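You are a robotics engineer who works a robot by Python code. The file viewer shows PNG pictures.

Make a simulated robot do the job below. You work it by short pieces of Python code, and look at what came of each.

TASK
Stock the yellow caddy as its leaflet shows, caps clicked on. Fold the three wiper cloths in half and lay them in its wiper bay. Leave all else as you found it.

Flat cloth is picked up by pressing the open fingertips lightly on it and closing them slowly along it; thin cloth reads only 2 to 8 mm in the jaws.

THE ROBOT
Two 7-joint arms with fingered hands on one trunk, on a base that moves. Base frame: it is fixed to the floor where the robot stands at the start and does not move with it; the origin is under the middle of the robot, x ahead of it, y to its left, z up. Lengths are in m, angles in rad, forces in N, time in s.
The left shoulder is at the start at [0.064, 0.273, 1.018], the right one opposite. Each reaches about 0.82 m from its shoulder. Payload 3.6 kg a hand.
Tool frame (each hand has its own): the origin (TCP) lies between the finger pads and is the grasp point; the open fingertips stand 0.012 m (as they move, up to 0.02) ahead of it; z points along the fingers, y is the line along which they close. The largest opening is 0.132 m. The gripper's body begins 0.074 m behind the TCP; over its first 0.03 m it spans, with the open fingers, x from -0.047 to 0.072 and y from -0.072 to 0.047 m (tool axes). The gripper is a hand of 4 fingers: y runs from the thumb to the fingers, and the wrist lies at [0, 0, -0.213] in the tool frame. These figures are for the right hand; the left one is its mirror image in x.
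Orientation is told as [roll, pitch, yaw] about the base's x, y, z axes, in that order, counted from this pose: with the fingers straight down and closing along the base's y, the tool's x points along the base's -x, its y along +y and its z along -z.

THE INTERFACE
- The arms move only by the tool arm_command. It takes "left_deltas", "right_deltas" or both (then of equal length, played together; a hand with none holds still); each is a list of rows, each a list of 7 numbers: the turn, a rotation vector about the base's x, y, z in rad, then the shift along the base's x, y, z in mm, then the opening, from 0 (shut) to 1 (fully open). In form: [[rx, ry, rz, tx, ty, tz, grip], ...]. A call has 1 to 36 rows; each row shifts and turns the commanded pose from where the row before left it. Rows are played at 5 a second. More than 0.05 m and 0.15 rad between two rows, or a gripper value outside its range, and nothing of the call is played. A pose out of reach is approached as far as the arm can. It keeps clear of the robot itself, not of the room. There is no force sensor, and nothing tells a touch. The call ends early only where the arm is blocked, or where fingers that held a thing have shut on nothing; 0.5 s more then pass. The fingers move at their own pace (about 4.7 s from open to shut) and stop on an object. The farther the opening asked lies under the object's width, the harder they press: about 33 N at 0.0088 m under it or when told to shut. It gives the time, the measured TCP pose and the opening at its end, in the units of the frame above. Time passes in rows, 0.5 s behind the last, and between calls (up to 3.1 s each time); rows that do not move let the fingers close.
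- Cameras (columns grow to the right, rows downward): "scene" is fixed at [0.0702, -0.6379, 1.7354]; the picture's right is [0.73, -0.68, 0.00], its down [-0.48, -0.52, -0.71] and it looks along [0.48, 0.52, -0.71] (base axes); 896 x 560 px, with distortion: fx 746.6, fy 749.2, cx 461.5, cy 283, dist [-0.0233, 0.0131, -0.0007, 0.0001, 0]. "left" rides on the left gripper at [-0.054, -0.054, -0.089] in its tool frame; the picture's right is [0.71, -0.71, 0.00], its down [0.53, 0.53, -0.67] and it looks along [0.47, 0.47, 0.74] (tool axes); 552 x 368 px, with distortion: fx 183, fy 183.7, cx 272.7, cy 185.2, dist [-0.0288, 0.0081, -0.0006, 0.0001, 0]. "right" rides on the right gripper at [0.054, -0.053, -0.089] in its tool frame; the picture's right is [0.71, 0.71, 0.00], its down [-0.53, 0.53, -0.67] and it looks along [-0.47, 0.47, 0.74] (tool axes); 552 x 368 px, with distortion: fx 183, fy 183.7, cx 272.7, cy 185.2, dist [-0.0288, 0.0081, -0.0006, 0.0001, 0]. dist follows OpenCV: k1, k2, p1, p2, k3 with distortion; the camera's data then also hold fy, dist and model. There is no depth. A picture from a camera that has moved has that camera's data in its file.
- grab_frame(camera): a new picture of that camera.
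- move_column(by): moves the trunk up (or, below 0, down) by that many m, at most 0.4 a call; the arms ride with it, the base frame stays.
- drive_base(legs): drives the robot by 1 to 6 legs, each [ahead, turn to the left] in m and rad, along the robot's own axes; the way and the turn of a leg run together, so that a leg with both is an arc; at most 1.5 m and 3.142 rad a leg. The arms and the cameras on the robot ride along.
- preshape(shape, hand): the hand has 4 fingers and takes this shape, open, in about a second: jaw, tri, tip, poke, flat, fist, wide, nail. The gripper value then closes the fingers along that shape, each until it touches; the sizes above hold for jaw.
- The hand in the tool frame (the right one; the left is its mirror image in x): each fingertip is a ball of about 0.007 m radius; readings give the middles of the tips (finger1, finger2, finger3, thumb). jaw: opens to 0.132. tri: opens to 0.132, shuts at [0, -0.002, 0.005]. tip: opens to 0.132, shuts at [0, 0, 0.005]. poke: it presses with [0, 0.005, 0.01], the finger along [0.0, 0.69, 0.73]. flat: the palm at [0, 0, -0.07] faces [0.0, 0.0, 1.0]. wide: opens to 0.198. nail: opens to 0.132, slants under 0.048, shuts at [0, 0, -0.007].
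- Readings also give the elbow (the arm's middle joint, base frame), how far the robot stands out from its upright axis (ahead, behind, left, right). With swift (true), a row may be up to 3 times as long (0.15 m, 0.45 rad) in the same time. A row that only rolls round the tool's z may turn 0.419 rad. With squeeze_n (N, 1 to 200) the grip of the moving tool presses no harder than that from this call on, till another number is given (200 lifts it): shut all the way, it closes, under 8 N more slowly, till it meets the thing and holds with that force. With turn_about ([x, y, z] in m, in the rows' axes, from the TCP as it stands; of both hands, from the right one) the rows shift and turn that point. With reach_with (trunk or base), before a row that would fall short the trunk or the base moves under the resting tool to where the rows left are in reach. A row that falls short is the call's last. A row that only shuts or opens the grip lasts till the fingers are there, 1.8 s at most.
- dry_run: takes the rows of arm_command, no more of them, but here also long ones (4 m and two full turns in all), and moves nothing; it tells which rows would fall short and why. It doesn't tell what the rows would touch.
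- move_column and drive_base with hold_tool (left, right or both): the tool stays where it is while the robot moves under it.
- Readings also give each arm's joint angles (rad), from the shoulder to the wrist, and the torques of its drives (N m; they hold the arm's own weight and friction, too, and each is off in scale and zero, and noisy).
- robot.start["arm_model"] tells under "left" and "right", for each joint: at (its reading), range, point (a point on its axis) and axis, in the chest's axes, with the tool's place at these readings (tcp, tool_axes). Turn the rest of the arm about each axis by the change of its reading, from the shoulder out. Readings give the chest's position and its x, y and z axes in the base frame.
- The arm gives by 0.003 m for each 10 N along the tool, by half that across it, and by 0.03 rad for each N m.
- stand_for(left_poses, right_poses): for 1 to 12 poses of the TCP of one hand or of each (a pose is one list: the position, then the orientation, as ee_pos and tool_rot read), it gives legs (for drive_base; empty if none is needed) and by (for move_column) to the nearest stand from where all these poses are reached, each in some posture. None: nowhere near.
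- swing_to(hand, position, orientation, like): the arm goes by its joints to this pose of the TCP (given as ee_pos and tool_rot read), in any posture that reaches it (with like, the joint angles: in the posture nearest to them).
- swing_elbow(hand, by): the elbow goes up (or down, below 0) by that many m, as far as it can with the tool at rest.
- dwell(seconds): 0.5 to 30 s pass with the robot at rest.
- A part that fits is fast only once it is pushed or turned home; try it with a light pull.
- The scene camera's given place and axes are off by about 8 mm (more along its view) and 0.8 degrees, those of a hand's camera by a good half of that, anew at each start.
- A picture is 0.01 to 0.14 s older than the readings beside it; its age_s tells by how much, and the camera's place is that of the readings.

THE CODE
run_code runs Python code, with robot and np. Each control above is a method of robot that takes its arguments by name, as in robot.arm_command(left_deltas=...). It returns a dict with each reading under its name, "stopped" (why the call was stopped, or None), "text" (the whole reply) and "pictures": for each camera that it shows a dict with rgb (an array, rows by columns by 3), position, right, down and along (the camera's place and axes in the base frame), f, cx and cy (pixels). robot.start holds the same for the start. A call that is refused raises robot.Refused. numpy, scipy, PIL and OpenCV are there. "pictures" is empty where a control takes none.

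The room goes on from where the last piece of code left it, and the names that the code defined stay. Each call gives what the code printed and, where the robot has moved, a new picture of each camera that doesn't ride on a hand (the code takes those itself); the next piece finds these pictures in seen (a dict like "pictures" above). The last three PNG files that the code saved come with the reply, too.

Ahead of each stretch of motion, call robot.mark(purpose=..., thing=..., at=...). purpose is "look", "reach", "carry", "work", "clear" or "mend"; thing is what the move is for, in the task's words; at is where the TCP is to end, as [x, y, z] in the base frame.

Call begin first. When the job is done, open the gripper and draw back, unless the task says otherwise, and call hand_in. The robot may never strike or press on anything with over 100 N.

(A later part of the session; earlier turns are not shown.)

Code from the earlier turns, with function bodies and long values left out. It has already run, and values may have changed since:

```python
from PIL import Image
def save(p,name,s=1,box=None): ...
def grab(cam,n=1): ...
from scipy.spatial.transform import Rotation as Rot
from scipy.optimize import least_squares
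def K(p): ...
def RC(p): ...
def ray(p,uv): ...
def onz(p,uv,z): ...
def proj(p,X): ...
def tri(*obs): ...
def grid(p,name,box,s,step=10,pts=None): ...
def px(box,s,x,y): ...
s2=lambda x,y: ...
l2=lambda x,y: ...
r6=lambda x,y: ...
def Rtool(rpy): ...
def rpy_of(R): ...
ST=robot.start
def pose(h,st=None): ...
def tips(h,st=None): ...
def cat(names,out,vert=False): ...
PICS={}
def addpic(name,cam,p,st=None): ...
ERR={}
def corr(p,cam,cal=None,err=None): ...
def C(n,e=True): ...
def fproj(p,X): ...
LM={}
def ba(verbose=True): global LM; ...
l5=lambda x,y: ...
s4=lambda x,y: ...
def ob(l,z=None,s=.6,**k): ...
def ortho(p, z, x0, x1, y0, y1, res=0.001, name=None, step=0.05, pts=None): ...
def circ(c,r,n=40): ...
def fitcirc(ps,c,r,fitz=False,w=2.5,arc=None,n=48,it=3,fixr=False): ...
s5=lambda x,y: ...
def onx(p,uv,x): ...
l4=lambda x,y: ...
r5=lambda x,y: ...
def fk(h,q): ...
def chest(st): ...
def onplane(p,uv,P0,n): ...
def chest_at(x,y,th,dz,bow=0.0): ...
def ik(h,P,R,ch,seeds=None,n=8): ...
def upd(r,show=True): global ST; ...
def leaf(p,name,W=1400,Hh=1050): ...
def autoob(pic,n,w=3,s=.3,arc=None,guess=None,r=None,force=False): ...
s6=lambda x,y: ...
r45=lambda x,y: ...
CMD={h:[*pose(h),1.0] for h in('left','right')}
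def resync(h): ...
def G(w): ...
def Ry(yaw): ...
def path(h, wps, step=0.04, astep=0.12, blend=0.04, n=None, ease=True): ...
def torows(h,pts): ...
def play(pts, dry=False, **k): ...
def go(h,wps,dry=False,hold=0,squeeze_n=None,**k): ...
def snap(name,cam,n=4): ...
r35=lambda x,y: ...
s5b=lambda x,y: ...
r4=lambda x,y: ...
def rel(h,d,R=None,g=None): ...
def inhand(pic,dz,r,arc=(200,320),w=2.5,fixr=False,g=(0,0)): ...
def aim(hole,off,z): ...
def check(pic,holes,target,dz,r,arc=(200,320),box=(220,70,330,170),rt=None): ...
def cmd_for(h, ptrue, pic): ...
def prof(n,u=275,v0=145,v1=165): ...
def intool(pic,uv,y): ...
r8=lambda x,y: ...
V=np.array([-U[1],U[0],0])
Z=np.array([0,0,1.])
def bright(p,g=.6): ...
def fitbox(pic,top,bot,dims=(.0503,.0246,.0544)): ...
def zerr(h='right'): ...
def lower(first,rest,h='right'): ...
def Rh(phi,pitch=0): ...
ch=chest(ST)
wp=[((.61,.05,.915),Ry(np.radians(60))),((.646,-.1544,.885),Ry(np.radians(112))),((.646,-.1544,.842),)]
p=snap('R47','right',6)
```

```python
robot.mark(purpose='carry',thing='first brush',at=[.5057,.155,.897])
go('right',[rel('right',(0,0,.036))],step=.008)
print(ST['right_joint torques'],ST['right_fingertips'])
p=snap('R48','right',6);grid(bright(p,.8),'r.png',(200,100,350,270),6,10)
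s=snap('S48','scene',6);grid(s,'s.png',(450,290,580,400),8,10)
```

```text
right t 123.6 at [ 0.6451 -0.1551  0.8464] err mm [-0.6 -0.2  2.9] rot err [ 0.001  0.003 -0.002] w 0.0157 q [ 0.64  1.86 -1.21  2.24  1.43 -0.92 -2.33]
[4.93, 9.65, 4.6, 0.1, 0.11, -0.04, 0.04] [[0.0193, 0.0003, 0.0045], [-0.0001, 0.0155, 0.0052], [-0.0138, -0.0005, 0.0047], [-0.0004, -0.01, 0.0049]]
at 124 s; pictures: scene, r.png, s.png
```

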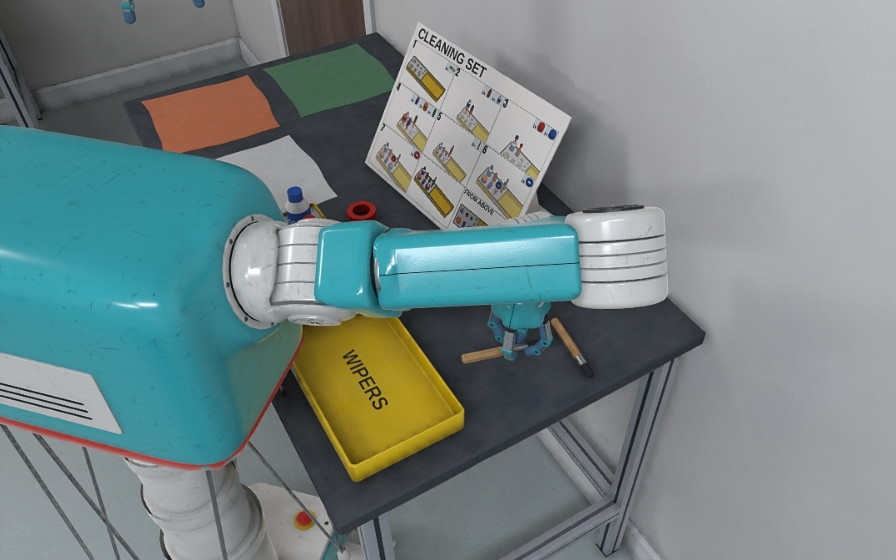

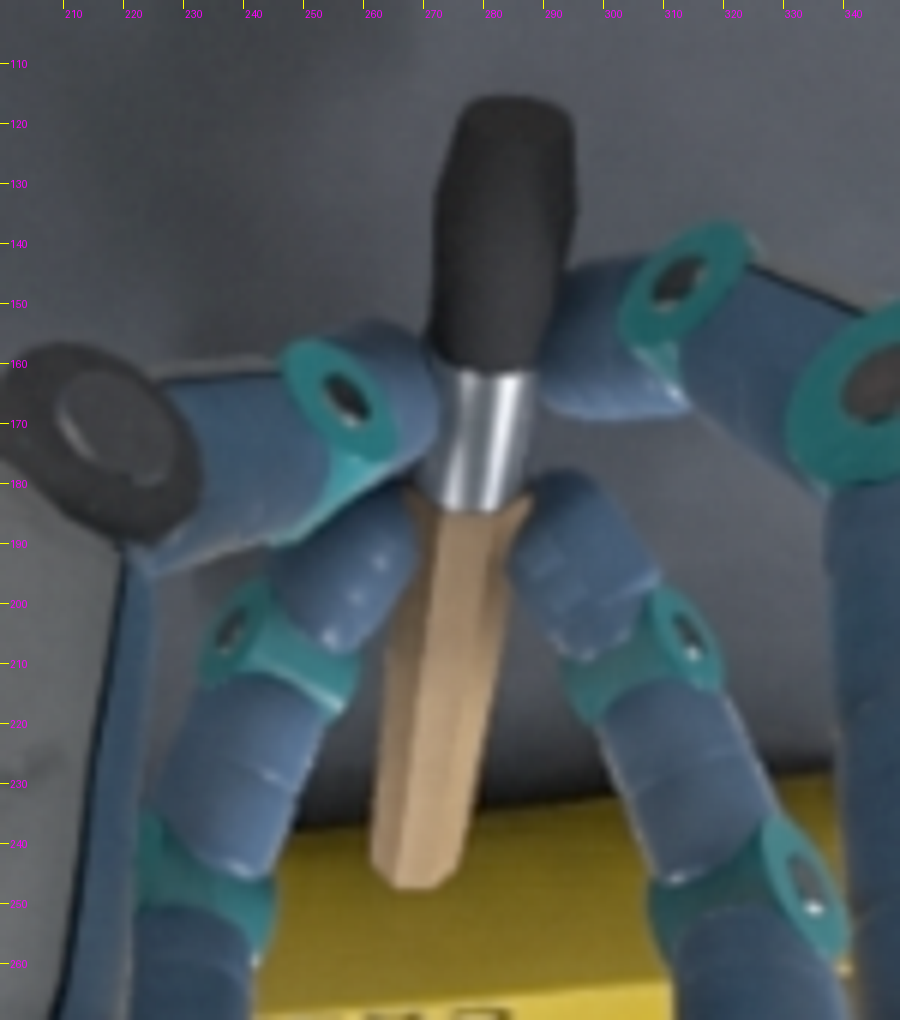

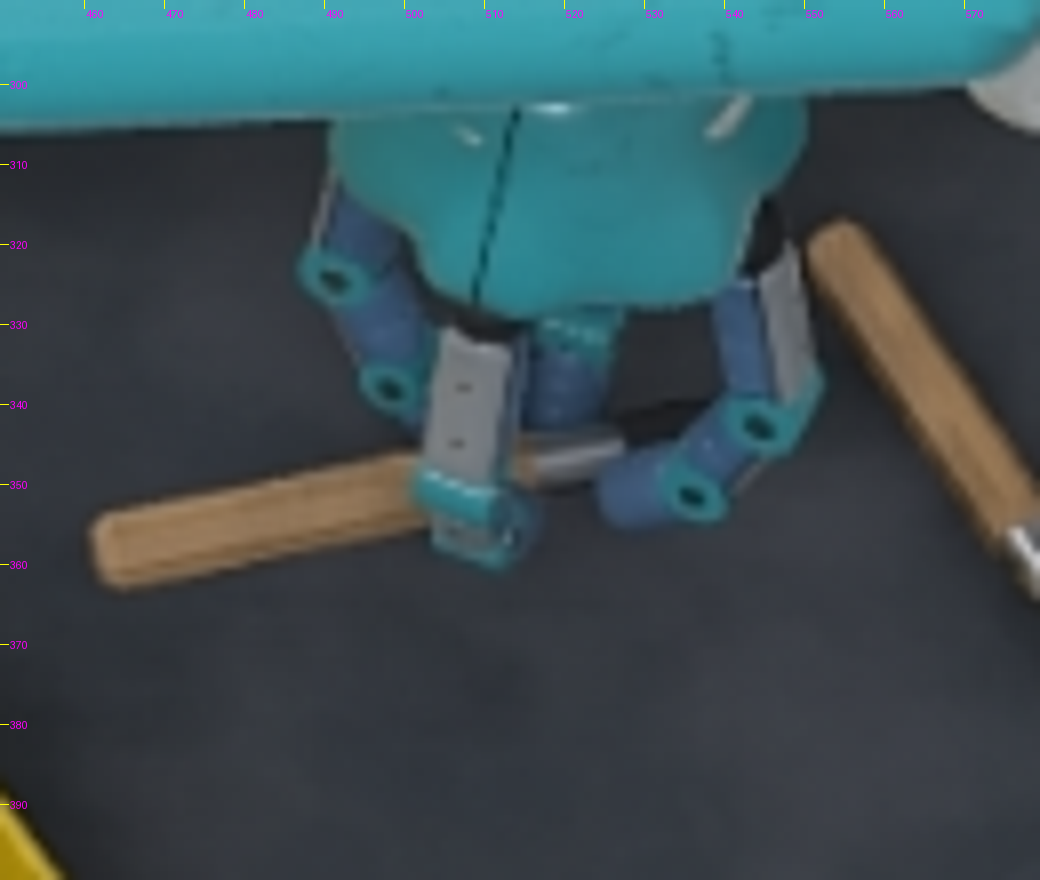

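```python
def toolray(pic,uv):
    p=C(pic,False);t,R=pose('right',PICS[pic]['st']);o,d=ray(p,uv);return R.T@(o-t),R.T@d
def toolz(pic,uv,z):
    o,d=toolray(pic,uv);return o+d*(z-o[2])/d[2]
a6=lambda x,y:px((200,70),6,x,y);b6=lambda x,y:px((200,100),6,x,y)
z46=.8442-.8137+.005
q=[toolz('R46',a6(*a),z46) for a in[(403,503),(514,502),(415,880),(497,878)]]
print('width',np.linalg.norm(q[0]-q[1]),np.linalg.norm(q[2]-q[3]),'len',np.linalg.norm((q[0]+q[1]-q[2]-q[3])/2))
e46=toolz('R46',a6(457,908),z46-.0063);f46=toolz('R46',a6(458,519),z46-.0063);Lh=np.linalg.norm(e46-f46);print('top len',Lh)
for pic,f,e in[('R47',(468,512),(412,898)),('R48',(468,512),(420,888))]:
    F=toolz(pic,b6(*f),.005-.0063)
    print(pic,F,[(z,round(np.linalg.norm(toolz(pic,b6(*e),z-.0063)-F),4)) for z in(.003,.005,.007,.009,.011)])
```

```text
width 0.014543774955585077 0.014667084218730137 len 0.07808732848783947
top len 0.07972092097982669
R47 [-0.0017  0.0037 -0.0013] [(0.003, np.float64(0.0775)), (0.005, np.float64(0.0811)), (0.007, np.float64(0.0848)), (0.009, np.float64(0.0885)), (0.011, np.float64(0.0923))]
R48 [-0.0013  0.0035 -0.0013] [(0.003, np.float64(0.0742)), (0.005, np.float64(0.0778)), (0.007, np.float64(0.0814)), (0.009, np.float64(0.0851)), (0.011, np.float64(0.0888))]
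at 124 s; pictures: none, as the robot has not moved
```

```python
def brush_axis(pic,f,e,box=(200,100),ze=.006):
    F=toolz(pic,px(box,6,*f),.005);E=toolz(pic,px(box,6,*e),ze);a=(F-E)/np.linalg.norm(F-E);return F-a*.080,a,np.linalg.norm(F-E)
Et,at_,ln=brush_axis('R48',(471,494),(416,862));print(Et,at_,ln)
def Rins(phi,a):
    R=Rh(phi);w=R@a;ax=np.cross(w,Z);return Rot.from_rotvec(ax/np.linalg.norm(ax)*np.arcsin(np.linalg.norm(ax))).as_matrix()@R
RI=Rins(np.radians(78),at_);HB2=np.array([.5057,.1549,.8337]);HB1=np.array([.547,.1458,.8337])
Ph=HB2+[0,0,.03]-RI@Et;print(Ph)
ch=chest(ST)
def fkw(q,h='right'):
    p,R,pts=fk(h,q);return ch[0]+ch[1]@p,ch[1]@R,ch[0]+pts@ch[1].T
qs=ik('right',CMD['right'][0]+[0,0,.06],CMD['right'][1],ch,seeds=[np.array(ST['right_joint angles'])])[0][1]
qg=ik('right',Ph+[0,0,.015]-.02*V,RI,ch,seeds=[np.array([.35,1.2,-1.35,2.33,-1.51,-.64,-1.84])])[0];print(qs,qg);qg=qg[1]
for s in np.linspace(0,1,9):
    p,R,pts=fkw(qs+(qg-qs)*s);print(round(s,2),p.round(3),'z',R[:,2].round(2),'brush',(R@at_).round(2),'end',(p+R@Et).round(3),'wrist',pts[5].round(2),'elbow',pts[3].round(2))
```

```text
[-0.0646  0.0571  0.006 ] [ 0.7692 -0.6389 -0.0125] 0.07983122441843028
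[0.5021 0.1506 0.9499]
[ 0.7148  1.9767 -1.1476  2.295   1.5943 -1.0021 -2.4039] (np.float64(0.063), array([-0.3441,  0.8956, -0.5226,  2.4933, -0.5453, -0.022 , -2.982 ]), array([ 0.398 , -0.3603,  0.9652]))
0.0 [ 0.646 -0.155  0.904] z [-0. -0. -1.] brush [ 0.88 -0.47  0.01] end [ 0.569 -0.116  0.897] wrist [ 0.65 -0.15  1.12] elbow [ 0.51 -0.36  1.27]
0.12 [ 0.654 -0.109  0.868] z [ 0.11  0.11 -0.99] brush [ 0.98 -0.19  0.1 ] end [ 0.57  -0.095  0.854] wrist [ 0.63 -0.13  1.08] elbow [ 0.54 -0.36  1.24]
0.25 [ 0.646 -0.053  0.843] z [ 0.17  0.28 -0.94] brush [0.98 0.06 0.21] end [ 0.563 -0.06   0.82 ] wrist [ 0.61 -0.11  1.04] elbow [ 0.55 -0.35  1.19]
0.38 [0.625 0.005 0.834] z [ 0.19  0.49 -0.85] brush [0.9  0.25 0.35] end [ 0.549 -0.016  0.798] wrist [ 0.59 -0.1   1.02] elbow [ 0.55 -0.35  1.15]
0.5 [0.597 0.057 0.842] z [ 0.18  0.68 -0.71] brush [0.78 0.33 0.53] end [0.532 0.031 0.791] wrist [ 0.56 -0.09  0.99] elbow [ 0.54 -0.35  1.1 ]
0.62 [0.566 0.098 0.865] z [ 0.17  0.84 -0.52] brush [0.63 0.3  0.72] end [0.515 0.075 0.8  ] wrist [ 0.53 -0.08  0.98] elbow [ 0.52 -0.36  1.06]
0.75 [0.539 0.123 0.898] z [ 0.16  0.94 -0.31] brush [0.45 0.2  0.87] end [0.504 0.11  0.82 ] wrist [ 0.5  -0.08  0.96] elbow [ 0.49 -0.36  1.02]
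0.88 [0.517 0.133 0.933] z [ 0.17  0.98 -0.12] brush [0.23 0.06 0.97] end [0.5   0.132 0.848] wrist [ 0.48 -0.08  0.96] elbow [ 0.45 -0.36  0.99]
1.0 [0.499 0.131 0.963] z [0.18 0.98 0.04] brush [-0.01 -0.05  1.  ] end [0.503 0.14  0.877] wrist [ 0.46 -0.08  0.95] elbow [ 0.4  -0.36  0.97]
at 124 s; pictures: none, as the robot has not moved
```

```python
ch=(chest(ST)[0]+[-.004,-.002,.08],chest(ST)[1])
qs=np.array(ST['right_joint angles'])
for phi in(80,88):
    RI=Rins(np.radians(phi),at_);Ph=HB2+[0,0,.02]-RI@Et
    for sd in([.3,1.1,-1.3,2.2,-1.6,-.7,-1.6],[.5,1.2,-1.6,2.2,-1.9,-.8,-1.4]):
        print(phi,Ph,ik('right',Ph,RI,ch,seeds=[np.array(sd)])[0])
RI=Rins(np.radians(84),at_);Ph=HB2+[0,0,.02]-RI@Et
qg=ik('right',Ph+[0,0,.02],RI,ch,seeds=[np.array([.4,1.15,-1.45,2.25,-1.7,-.8,-1.6])])[0];print(qg);qg=qg[1]
for s in np.linspace(0,1,9):
    p,R,pts=fkw(qs+(qg-qs)*s);print(round(s,2),p.round(3),'z',R[:,2].round(2),'brush',(R@at_).round(2),'end',(p+R@Et).round(3),'wrist',pts[5].round(2),'elbow',pts[3].round(2))
```

```text
80 [0.5023 0.1505 0.9399] (np.float64(0.0), array([ 0.2871,  1.0796, -1.3685,  2.1805, -1.6897, -0.6364, -1.7505]), array([ 0.5383, -0.3034,  1.0795]))
80 [0.5023 0.1505 0.9399] (np.float64(0.0), array([ 0.4502,  1.0927, -1.5659,  2.1817, -1.6277, -0.7693, -1.7687]), array([ 0.5659, -0.2839,  1.0946]))
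88 [0.5029 0.1501 0.9399] (np.float64(0.0), array([ 0.4132,  1.1311, -1.4534,  2.1351, -1.8838, -0.6057, -1.4865]), array([ 0.5623, -0.2949,  1.102 ]))
88 [0.5029 0.1501 0.9399] (np.float64(0.0), array([ 0.5208,  1.1352, -1.5866,  2.1355, -1.8202, -0.6863, -1.5252]), array([ 0.5784, -0.2819,  1.1124]))
(np.float64(0.0), array([ 0.4388,  1.1525, -1.4896,  2.2308, -1.6796, -0.66  , -1.6928]), array([ 0.5664, -0.2955,  1.1094]))
0.0 [ 0.64  -0.158  0.928] z [-0.  0. -1.] brush [ 0.88 -0.47  0.01] end [ 0.563 -0.119  0.922] wrist [ 0.64 -0.16  1.14] elbow [ 0.53 -0.36  1.32]
0.12 [ 0.673 -0.15   0.903] z [ 0.2  -0.01 -0.98] brush [ 0.93 -0.3   0.21] end [ 0.593 -0.127  0.88 ] wrist [ 0.63 -0.15  1.11] elbow [ 0.55 -0.36  1.29]
0.25 [ 0.699 -0.123  0.888] z [ 0.39  0.06 -0.92] brush [ 0.91 -0.11  0.39] end [ 0.623 -0.115  0.849] wrist [ 0.62 -0.13  1.08] elbow [ 0.56 -0.35  1.27]
0.38 [ 0.712 -0.079  0.882] z [ 0.53  0.21 -0.82] brush [0.83 0.05 0.56] end [ 0.644 -0.085  0.829] wrist [ 0.6  -0.12  1.06] elbow [ 0.56 -0.34  1.24]
0.5 [ 0.707 -0.026  0.885] z [ 0.6  0.4 -0.7] brush [0.69 0.16 0.7 ] end [ 0.652 -0.04   0.82 ] wrist [ 0.58 -0.11  1.03] elbow [ 0.57 -0.34  1.22]
0.62 [0.682 0.031 0.896] z [ 0.58  0.61 -0.54] brush [0.52 0.22 0.83] end [0.641 0.014 0.822] wrist [ 0.56 -0.1   1.01] elbow [ 0.57 -0.33  1.19]
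0.75 [0.637 0.083 0.914] z [ 0.48  0.8  -0.37] brush [0.34 0.2  0.92] end [0.612 0.068 0.832] wrist [ 0.53 -0.09  0.99] elbow [ 0.57 -0.32  1.16]
0.88 [0.575 0.124 0.936] z [ 0.32  0.93 -0.19] brush [0.16 0.13 0.98] end [0.565 0.117 0.85 ] wrist [ 0.51 -0.07  0.98] elbow [ 0.57 -0.31  1.14]
1.0 [0.503 0.15  0.96 ] z [ 0.11  0.99 -0.01] brush [0. 0. 1.] end [0.506 0.155 0.874] wrist [ 0.48 -0.06  0.96] elbow [ 0.57 -0.3   1.11]
at 124 s; pictures: none, as the robot has not moved
```

```python
def after(r):
    upd(r,False);print('stopped',r['stopped'],r['robot x, y, heading'],r['chest position'])
    for h in('left','right'): resync(h);print(h,r[h+'_ee_pos'],r[h+'_tool_rot'],r[h+'_joint angles'])
robot.mark(purpose='carry',thing='first brush',at=[.503,.150,.90])
after(robot.move_column(by=.08))
def jpath(Ph,RI,seed,bump=.04,n=8,lift=.02):
    global ch
    ch=chest(ST);qs=np.array(ST['right_joint angles'])
    qg=ik('right',Ph+[0,0,lift],RI,ch,seeds=[np.array(seed)])[0];print(qg);qg=qg[1]
    d0=CMD['right'][0]-fkw(qs)[0];wp=[]
    for s in np.linspace(0,1,n+1)[1:]:
        p,R,pts=fkw(qs+(qg-qs)*s);wp.append((p+d0*(1-s)+[0,0,bump*np.sin(np.pi*s)],R))
    wp[-1]=(Ph+[0,0,lift],RI);return wp
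RI=Rins(np.radians(84),at_);Ph=HB2+[0,0,.015]-RI@Et
wp=jpath(Ph,RI,[.4,1.15,-1.45,2.25,-1.7,-.8,-1.6],lift=.025)+[(Ph,RI)]
for p,R in wp: print((p+R@Et).round(3),end=' ')
go('right',wp,dry=True,blend=.02)
```

```text
stopped None [0.1744, 0.1058, 0.554] [0.1743, 0.1066, 1.2395]
left [0.4969, 0.514, 1.3022] [0.0, -0.005, 0.553] [1.85, 0.796, -1.072, 1.234, -1.309, 2.004, -0.637]
right [0.6461, -0.1555, 0.9259] [0.003, 0.0, 1.955] [0.377, 1.829, -0.93, 2.222, 1.44, -0.969, -2.337]
(np.float64(0.0), array([ 0.4279,  1.1519, -1.497 ,  2.2365, -1.6747, -0.6602, -1.6999]), array([ 0.5674, -0.2957,  1.1085]))
[ 0.6   -0.126  0.892] [ 0.63  -0.116  0.874] [ 0.652 -0.087  0.863] [ 0.66  -0.043  0.858] [0.65  0.011 0.858] [0.619 0.066 0.861] [0.57  0.117 0.866] [0.506 0.155 0.874] [0.506 0.155 0.849] 22 every row is in reach
right fingertips at the last pose, as now bent (base frame): [[0.515, 0.154, 0.95], [0.515, 0.154, 0.925], [0.494, 0.156, 0.925], [0.495, 0.156, 0.942]]
at 125 s; pictures: scene
```

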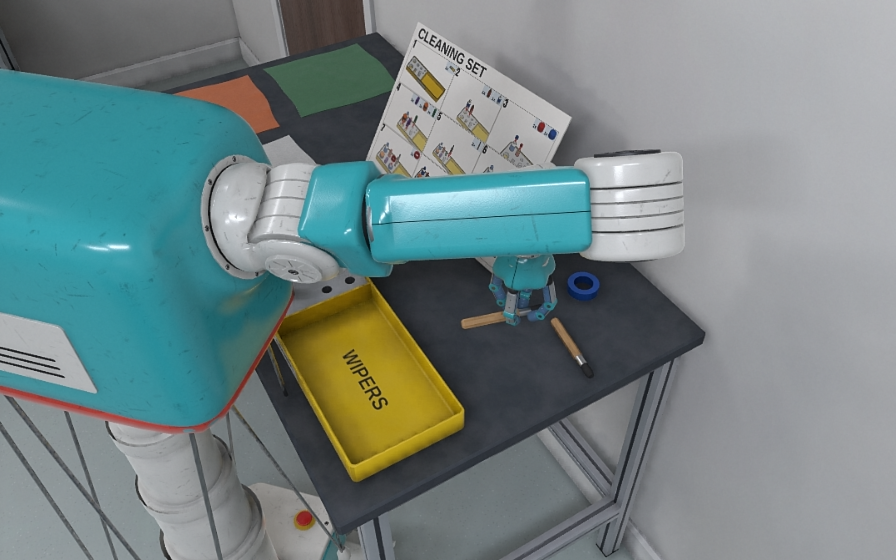

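```python
go('right',wp,blend=.02)
print(ST['right_fingertips'],ST['right_elbow'])
p=snap('R49','right',8);s=snap('S49','scene',6)
tt,R=pose('right')
grid(bright(p,.8),'r.png',(200,100,350,290),6,10,fproj(p,np.r_[circ(HB2,.0085,16),circ(HB1,.0085,16),[tt+R@Et]]))
grid(s,'s.png',(280,200,420,340),7,10)
```

```text
right t 130.2 at [0.5015 0.15   0.9352] err mm [-1.1 -0.3  0.3] rot err [0.005 0.003 0.005] w 0.0154 q [ 0.07  1.03 -1.09  2.14 -2.05 -0.4  -1.44]
[[0.0193, 0.0003, 0.0045], [-0.0001, 0.0155, 0.0052], [-0.0138, -0.0005, 0.0047], [0.0, -0.0118, 0.0051]] [0.4982, -0.3239, 1.06]
at 130 s; pictures: scene, r.png, s.png
```

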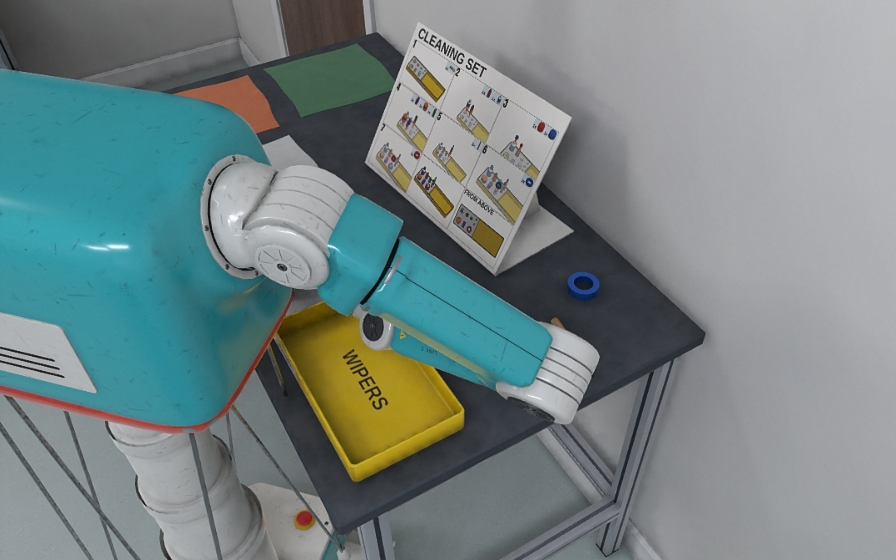

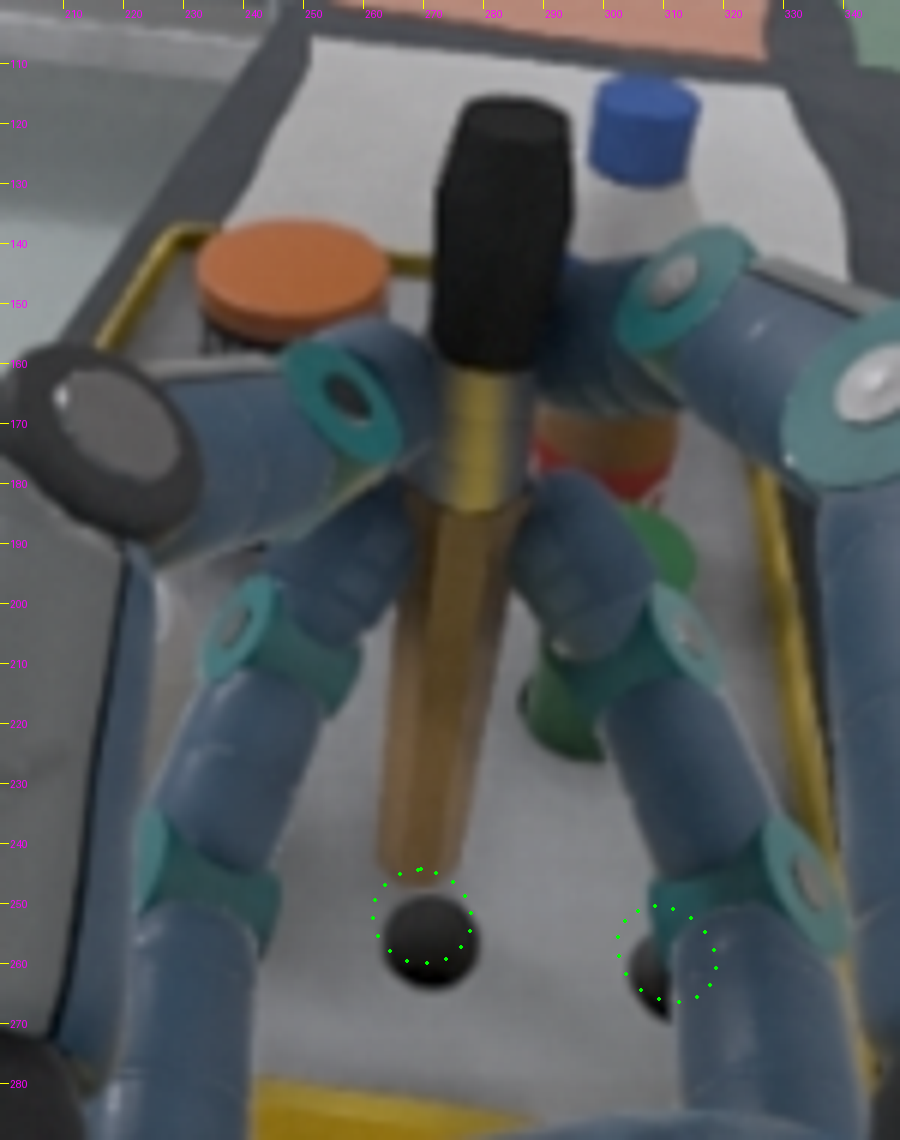

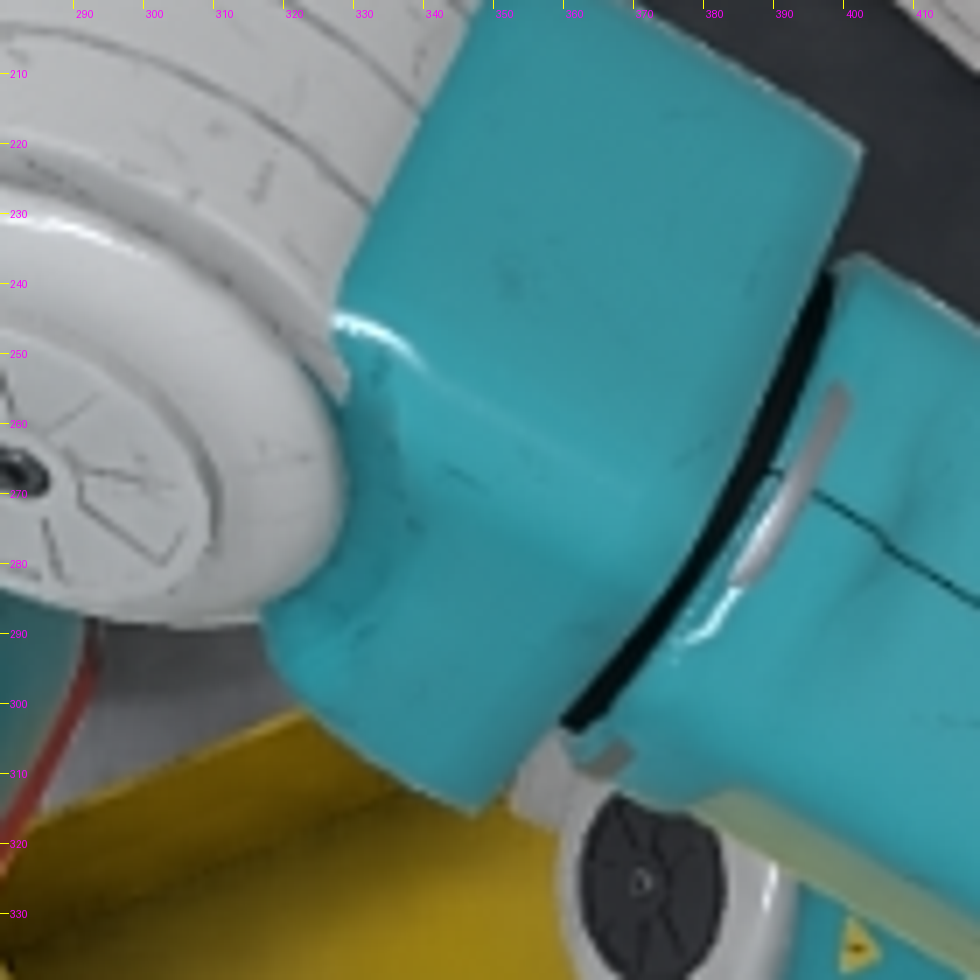

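```python
p=C('R49',False)
KN={'h_b2':(HB2,.0085,None),'gt':(np.array([.4828,.3338,.860]),.0261,(0,170)),'bc':(np.array([.5669,.320,.9145]),.013,(0,170))}
def fitpose(pic,items,pts=()):
    p=C(pic,False);ob_=[]
    for X,r,arc,uv in items:
        g=onz(p,uv,X[2]);c=fitcirc([p],g,r,arc=arc,fixr=arc is not None,w=2);print(c);ob_.append((X,fproj(p,c[0])[0],.3))
    ob_+=list(pts)
    def f(x):
        q=corr(PICS[pic]['p'],'right',None,x)
        return np.concatenate([(fproj(q,X)[0]-uv)/s for X,uv,s in ob_]+[x/np.array([.004]*3+[.006]*3)])
    s=least_squares(f,np.zeros(6),x_scale=.001);print('err',s.x,'res',s.fun.round(1),'sd',np.sqrt(np.diag(np.linalg.inv(s.jac.T@s.jac))));ERR[pic]=s.x
fitpose('R49',[(*KN['h_b2'],b6(432,942)),(*KN['gt'],b6(292,270)),(*KN['bc'],b6(645,97))],[(LM['w_fl'],np.array(b6(313,36)),1),(LM['w_bl'],np.array(b6(785,88)),1)])
l=snap('L49','left',8);save(bright(l,.8),'l.png',8,(340,0,490,110));save(bright(p,.8),'r.png',2.5)
```

```text
(array([0.5069, 0.1502, 0.8337]), np.float64(0.0083), 0.1, 48)
(array([0.4846, 0.3235, 0.86  ]), 0.0261, 0.21, 48)
(array([0.5673, 0.3113, 0.9145]), 0.013, 0.48, 48)
err [0.     0.0033 0.0023 0.0022 0.0068 0.0044] res [ 0.3  0.5  0.7 -1.9 -1.   0.8  0.  -0.1 -0.6  1.2  0.   0.8  0.6  0.4  1.1  0.7] sd [0.0009 0.0006 0.0012 0.004  0.0041 0.0023]
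at 130 s; pictures: l.png, r.png
```

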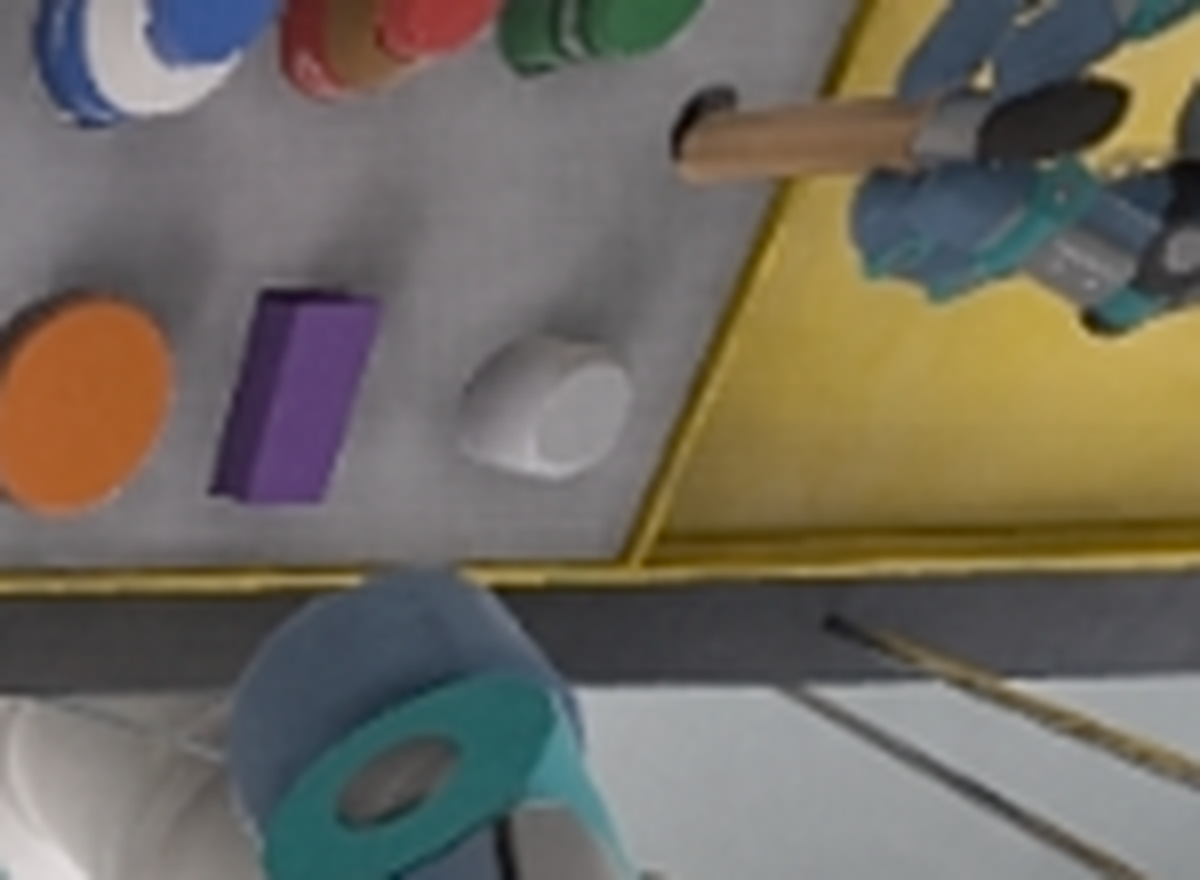

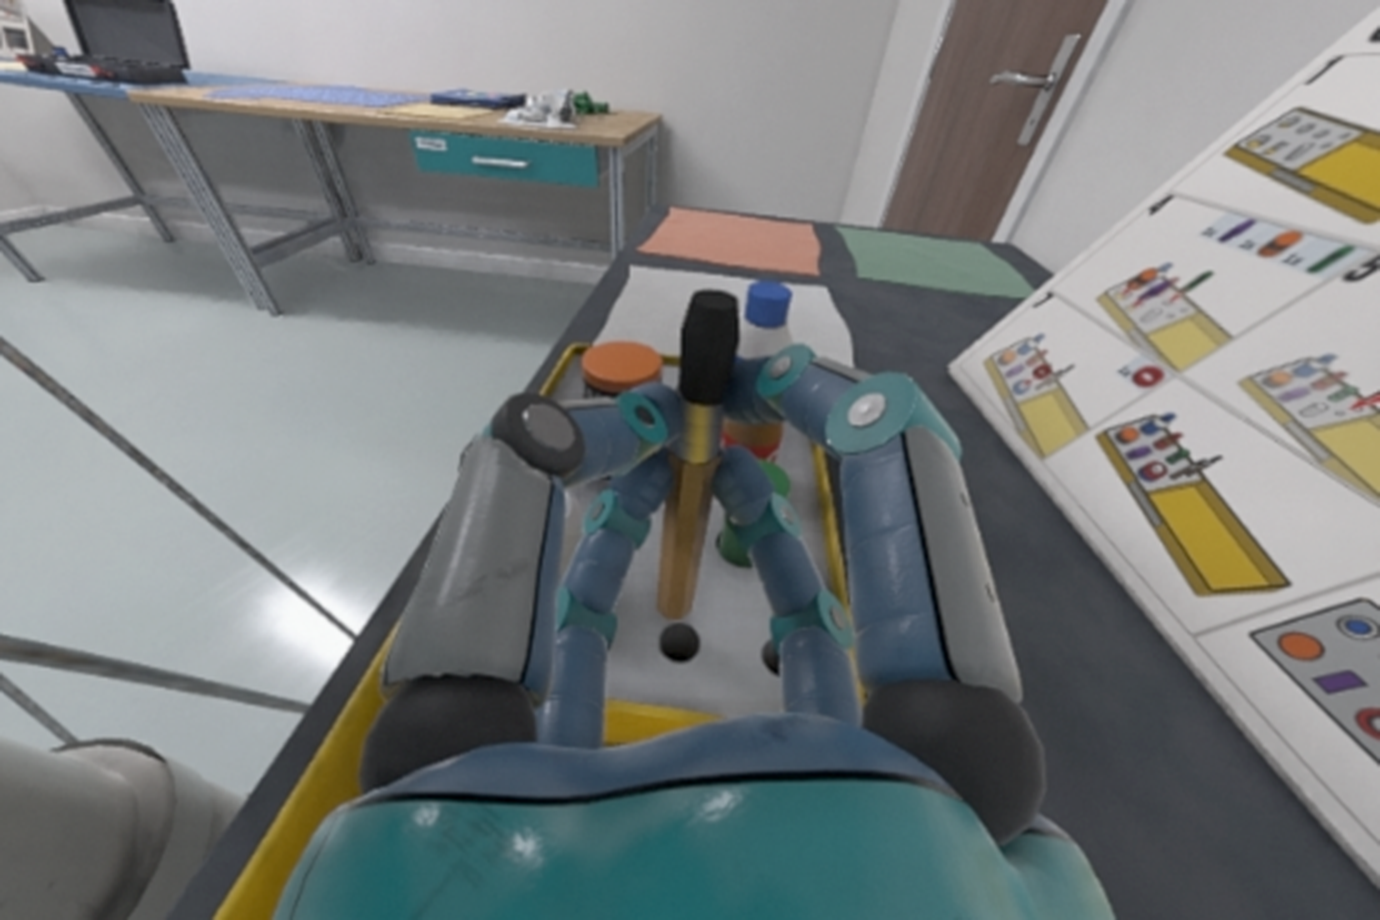

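```python
p=C('R49');tt,R=pose('right');e=ERR['R49']
Ew=tt+e[:3]+Rot.from_rotvec(e[3:]).as_matrix()@R@Et;print('model end - hole',(Ew-HB2)*1000, fproj(p,Ew), b6(418,862))
l8=lambda x,y:px((340,0),8,x,y)
lc=C('L49',False);hl=onz(lc,l8(706,128),.8337);print(hl,fitcirc([lc],hl,.0085,arc=(-20,110),fixr=True,w=1.5))
hl=fitcirc([lc],hl,.0085,arc=(-20,110),fixr=True,w=1.5)[0]
lc2=dict(lc);lc2['position']=lc['position']+HB2-hl
X=tri((p,b6(418,862)),(lc2,l8(703,153)));print((X[0]-HB2)*1000,X[1])
Xf=tri((p,b6(470,494)),(lc2,l8(925,130)));print((Xf[0]-HB2)*1000,Xf[1])
grid(bright(lc2,.8),'l.png',(410,0,490,40),14,10,fproj(lc2,np.r_[circ(Ew,.0073,20),circ(HB2,.0085,20)]))
```

```text
model end - hole [-1.9583  3.6126 17.5441] [[270.5576 244.5967]] (269.1666666666667, 243.16666666666666)
[0.5032 0.1548 0.8337] (array([0.5035, 0.1555, 0.8337]), 0.0085, 0.19, 48)
[-3.4134  7.1927 14.2977] [0.0006, 0.0006]
[-1.8818  7.8778 95.0689] [0.0003, 0.0003]
at 130 s; pictures: l.png
```

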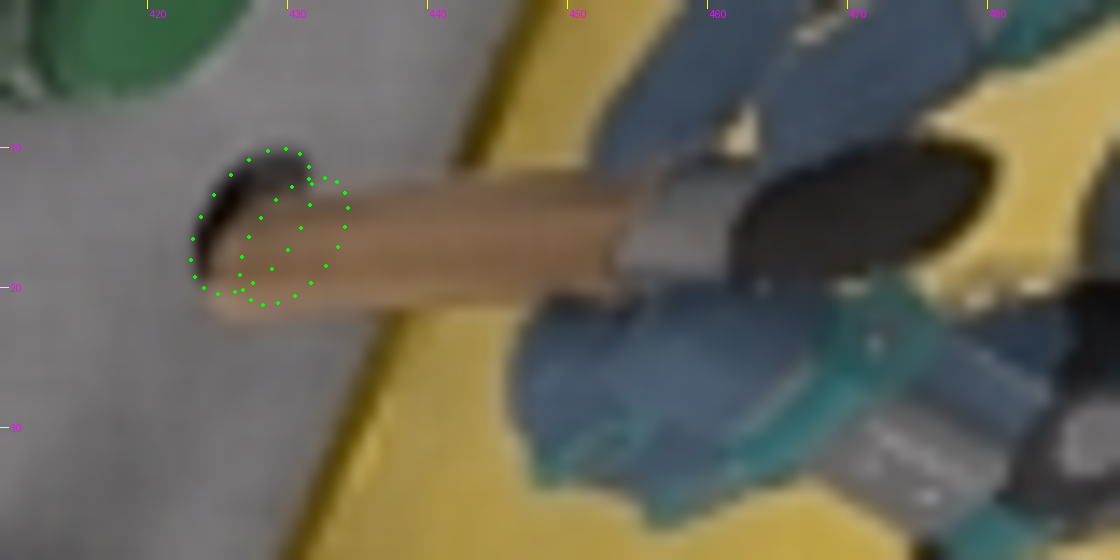

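```python
go('right',[rel('right',(.003,-.0063,-.010))],n=2)
def look2(n,boxr=(245,225,295,275),boxl=(415,0,455,40)):
    p=snap('R'+n,'right',8);l=snap('L'+n,'left',8)
    grid(bright(p,.7),'a.png',boxr,14,5);grid(bright(l,.7),'b.png',boxl,17,5);cat(['a.png','b.png'],'r.png');Image.open('r.png').save('r.png')
    import os;os.remove('a.png');os.remove('b.png')
look2('50')
```

```text
right t 131.1 at [0.5051 0.1442 0.9252] err mm [-0.5  0.2  0.3] rot err [0.005 0.003 0.005] w 0.0154 q [ 0.09  1.04 -1.13  2.1  -2.09 -0.45 -1.38]
at 131 s; pictures: scene, r.png
```

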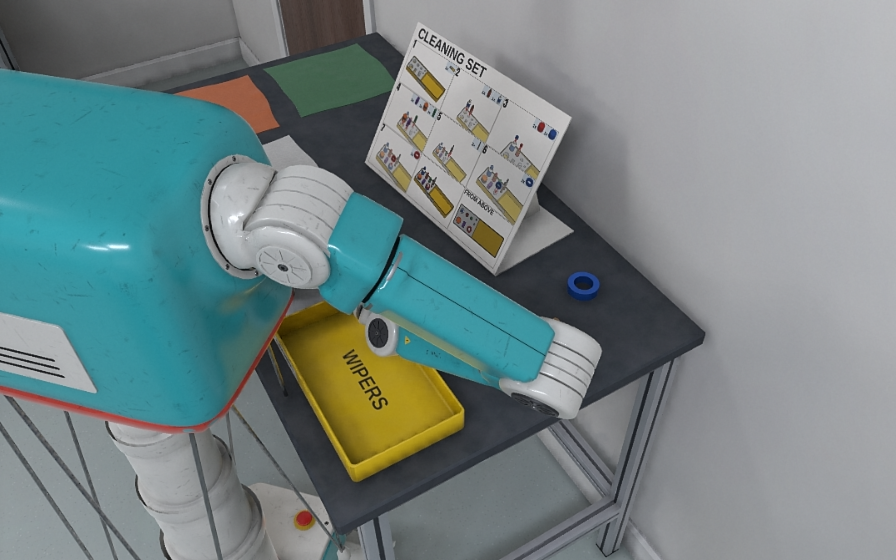

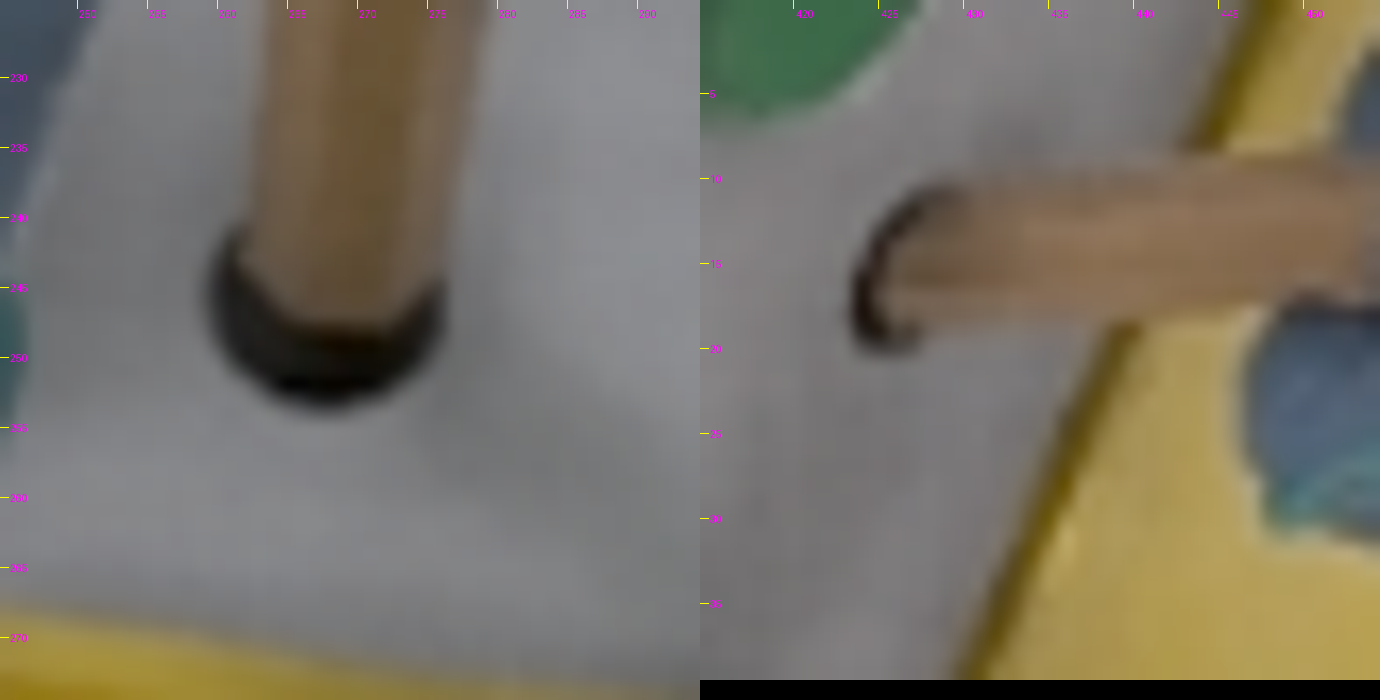

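```python
go('right',[rel('right',(-.0007,-.0012,-.001))],n=1)
e0=zerr()
go('right',[rel('right',(0,0,-.009))],n=2)
print(zerr()-e0,ST['right_joint torques'])
look2('51')
```

```text
right t 131.8 at [0.5046 0.1431 0.9245] err mm [-0.3  0.3  0.6] rot err [0.005 0.003 0.005] w 0.0154 q [ 0.09  1.05 -1.13  2.1  -2.09 -0.46 -1.38]
right t 132.7 at [0.5041 0.1431 0.9151] err mm [-0.8  0.3  0.2] rot err [0.006 0.002 0.004] w 0.0154 q [ 0.1   1.03 -1.15  2.07 -2.12 -0.48 -1.36]
-0.00039999999999995595 [2.94, 6.77, 3.06, 3.91, -0.03, -0.62, 0.02]
at 133 s; pictures: scene, r.png
```

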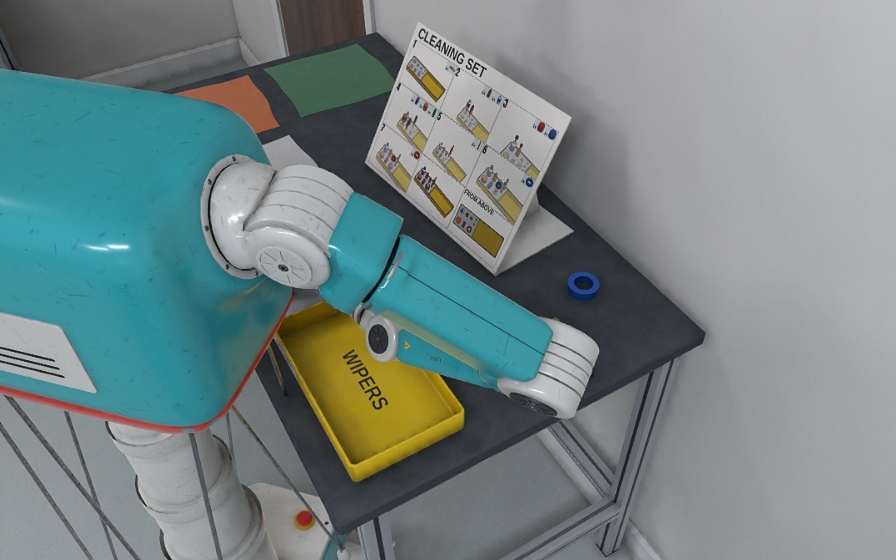

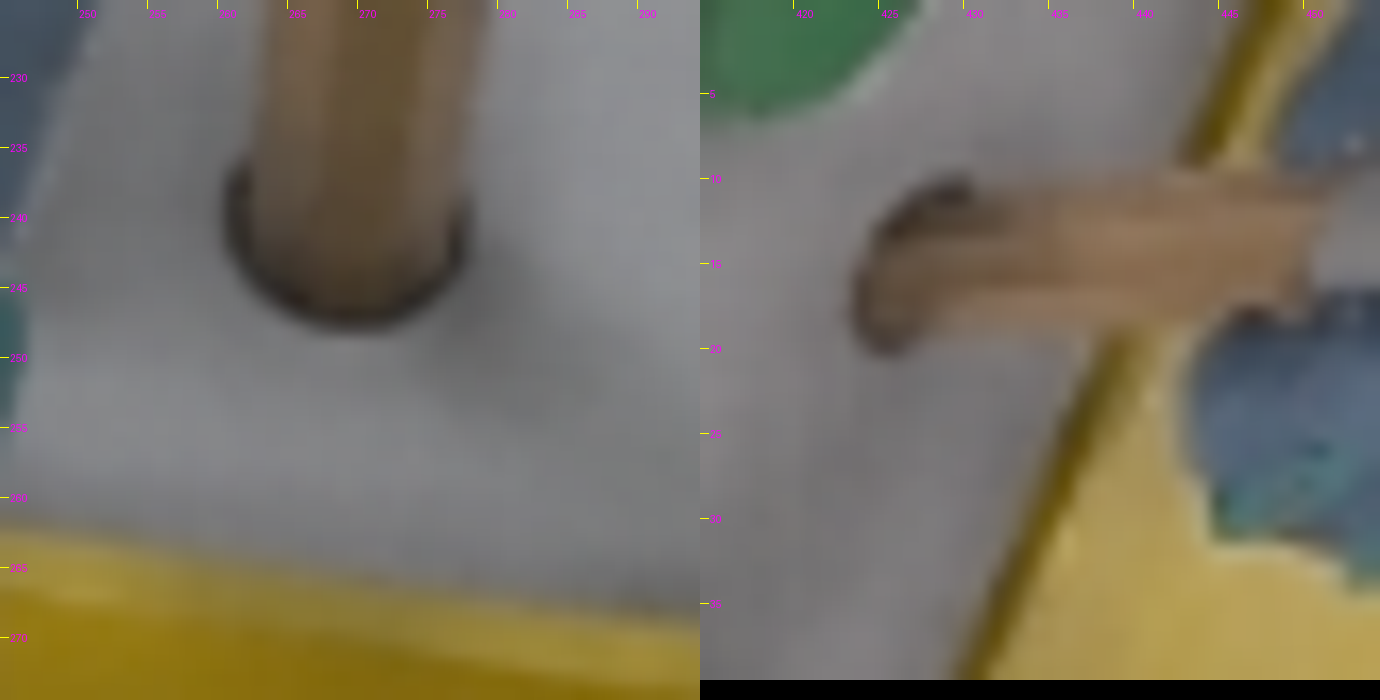

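```python
go('right',[rel('right',(0,0,-.019))],step=.007)
print(ST['right_joint torques'],ST['right_elbow'])
insP=CMD['right'][0].copy();insR=CMD['right'][1].copy();insE=Et.copy()
robot.mark(purpose='clear',thing='first brush',at=[.5,.10,.91])
go('right',[(None,None,G(.036))],n=1)
zt_=CMD['right'][1][:,2]
go('right',[rel('right',-.045*zt_+[0,0,.008])],step=.02)
p=snap('R52','right',6);save(bright(p,.8),'r.png',4,(150,60,400,300))
l=snap('L52','left',6);save(bright(l,.8),'l.png',7,(340,0,490,110))
```

```text
right t 134.0 at [0.5043 0.1429 0.8969] err mm [-0.6  0.1  1. ] rot err [0.006 0.003 0.005] w 0.0154 q [ 0.12  1.01 -1.2   2.   -2.16 -0.52 -1.32]
[3.82, 5.92, 3.1, 3.69, 0.0, -0.62, 0.0] [0.5049, -0.313, 1.0539]
right t 135.5 at [0.5049 0.1429 0.8963] err mm [-0.   0.1  0.4] rot err [0.005 0.002 0.005] w 0.0358 q [ 0.12  1.01 -1.2   2.   -2.16 -0.52 -1.32]
right t 137.5 at [0.5005 0.0983 0.9046] err mm [0.3 0.3 0.1] rot err [0.005 0.002 0.007] w 0.0355 q [ 0.08  1.14 -1.23  2.05 -2.22 -0.62 -1.27]
at 137 s; pictures: scene, r.png, l.png
```

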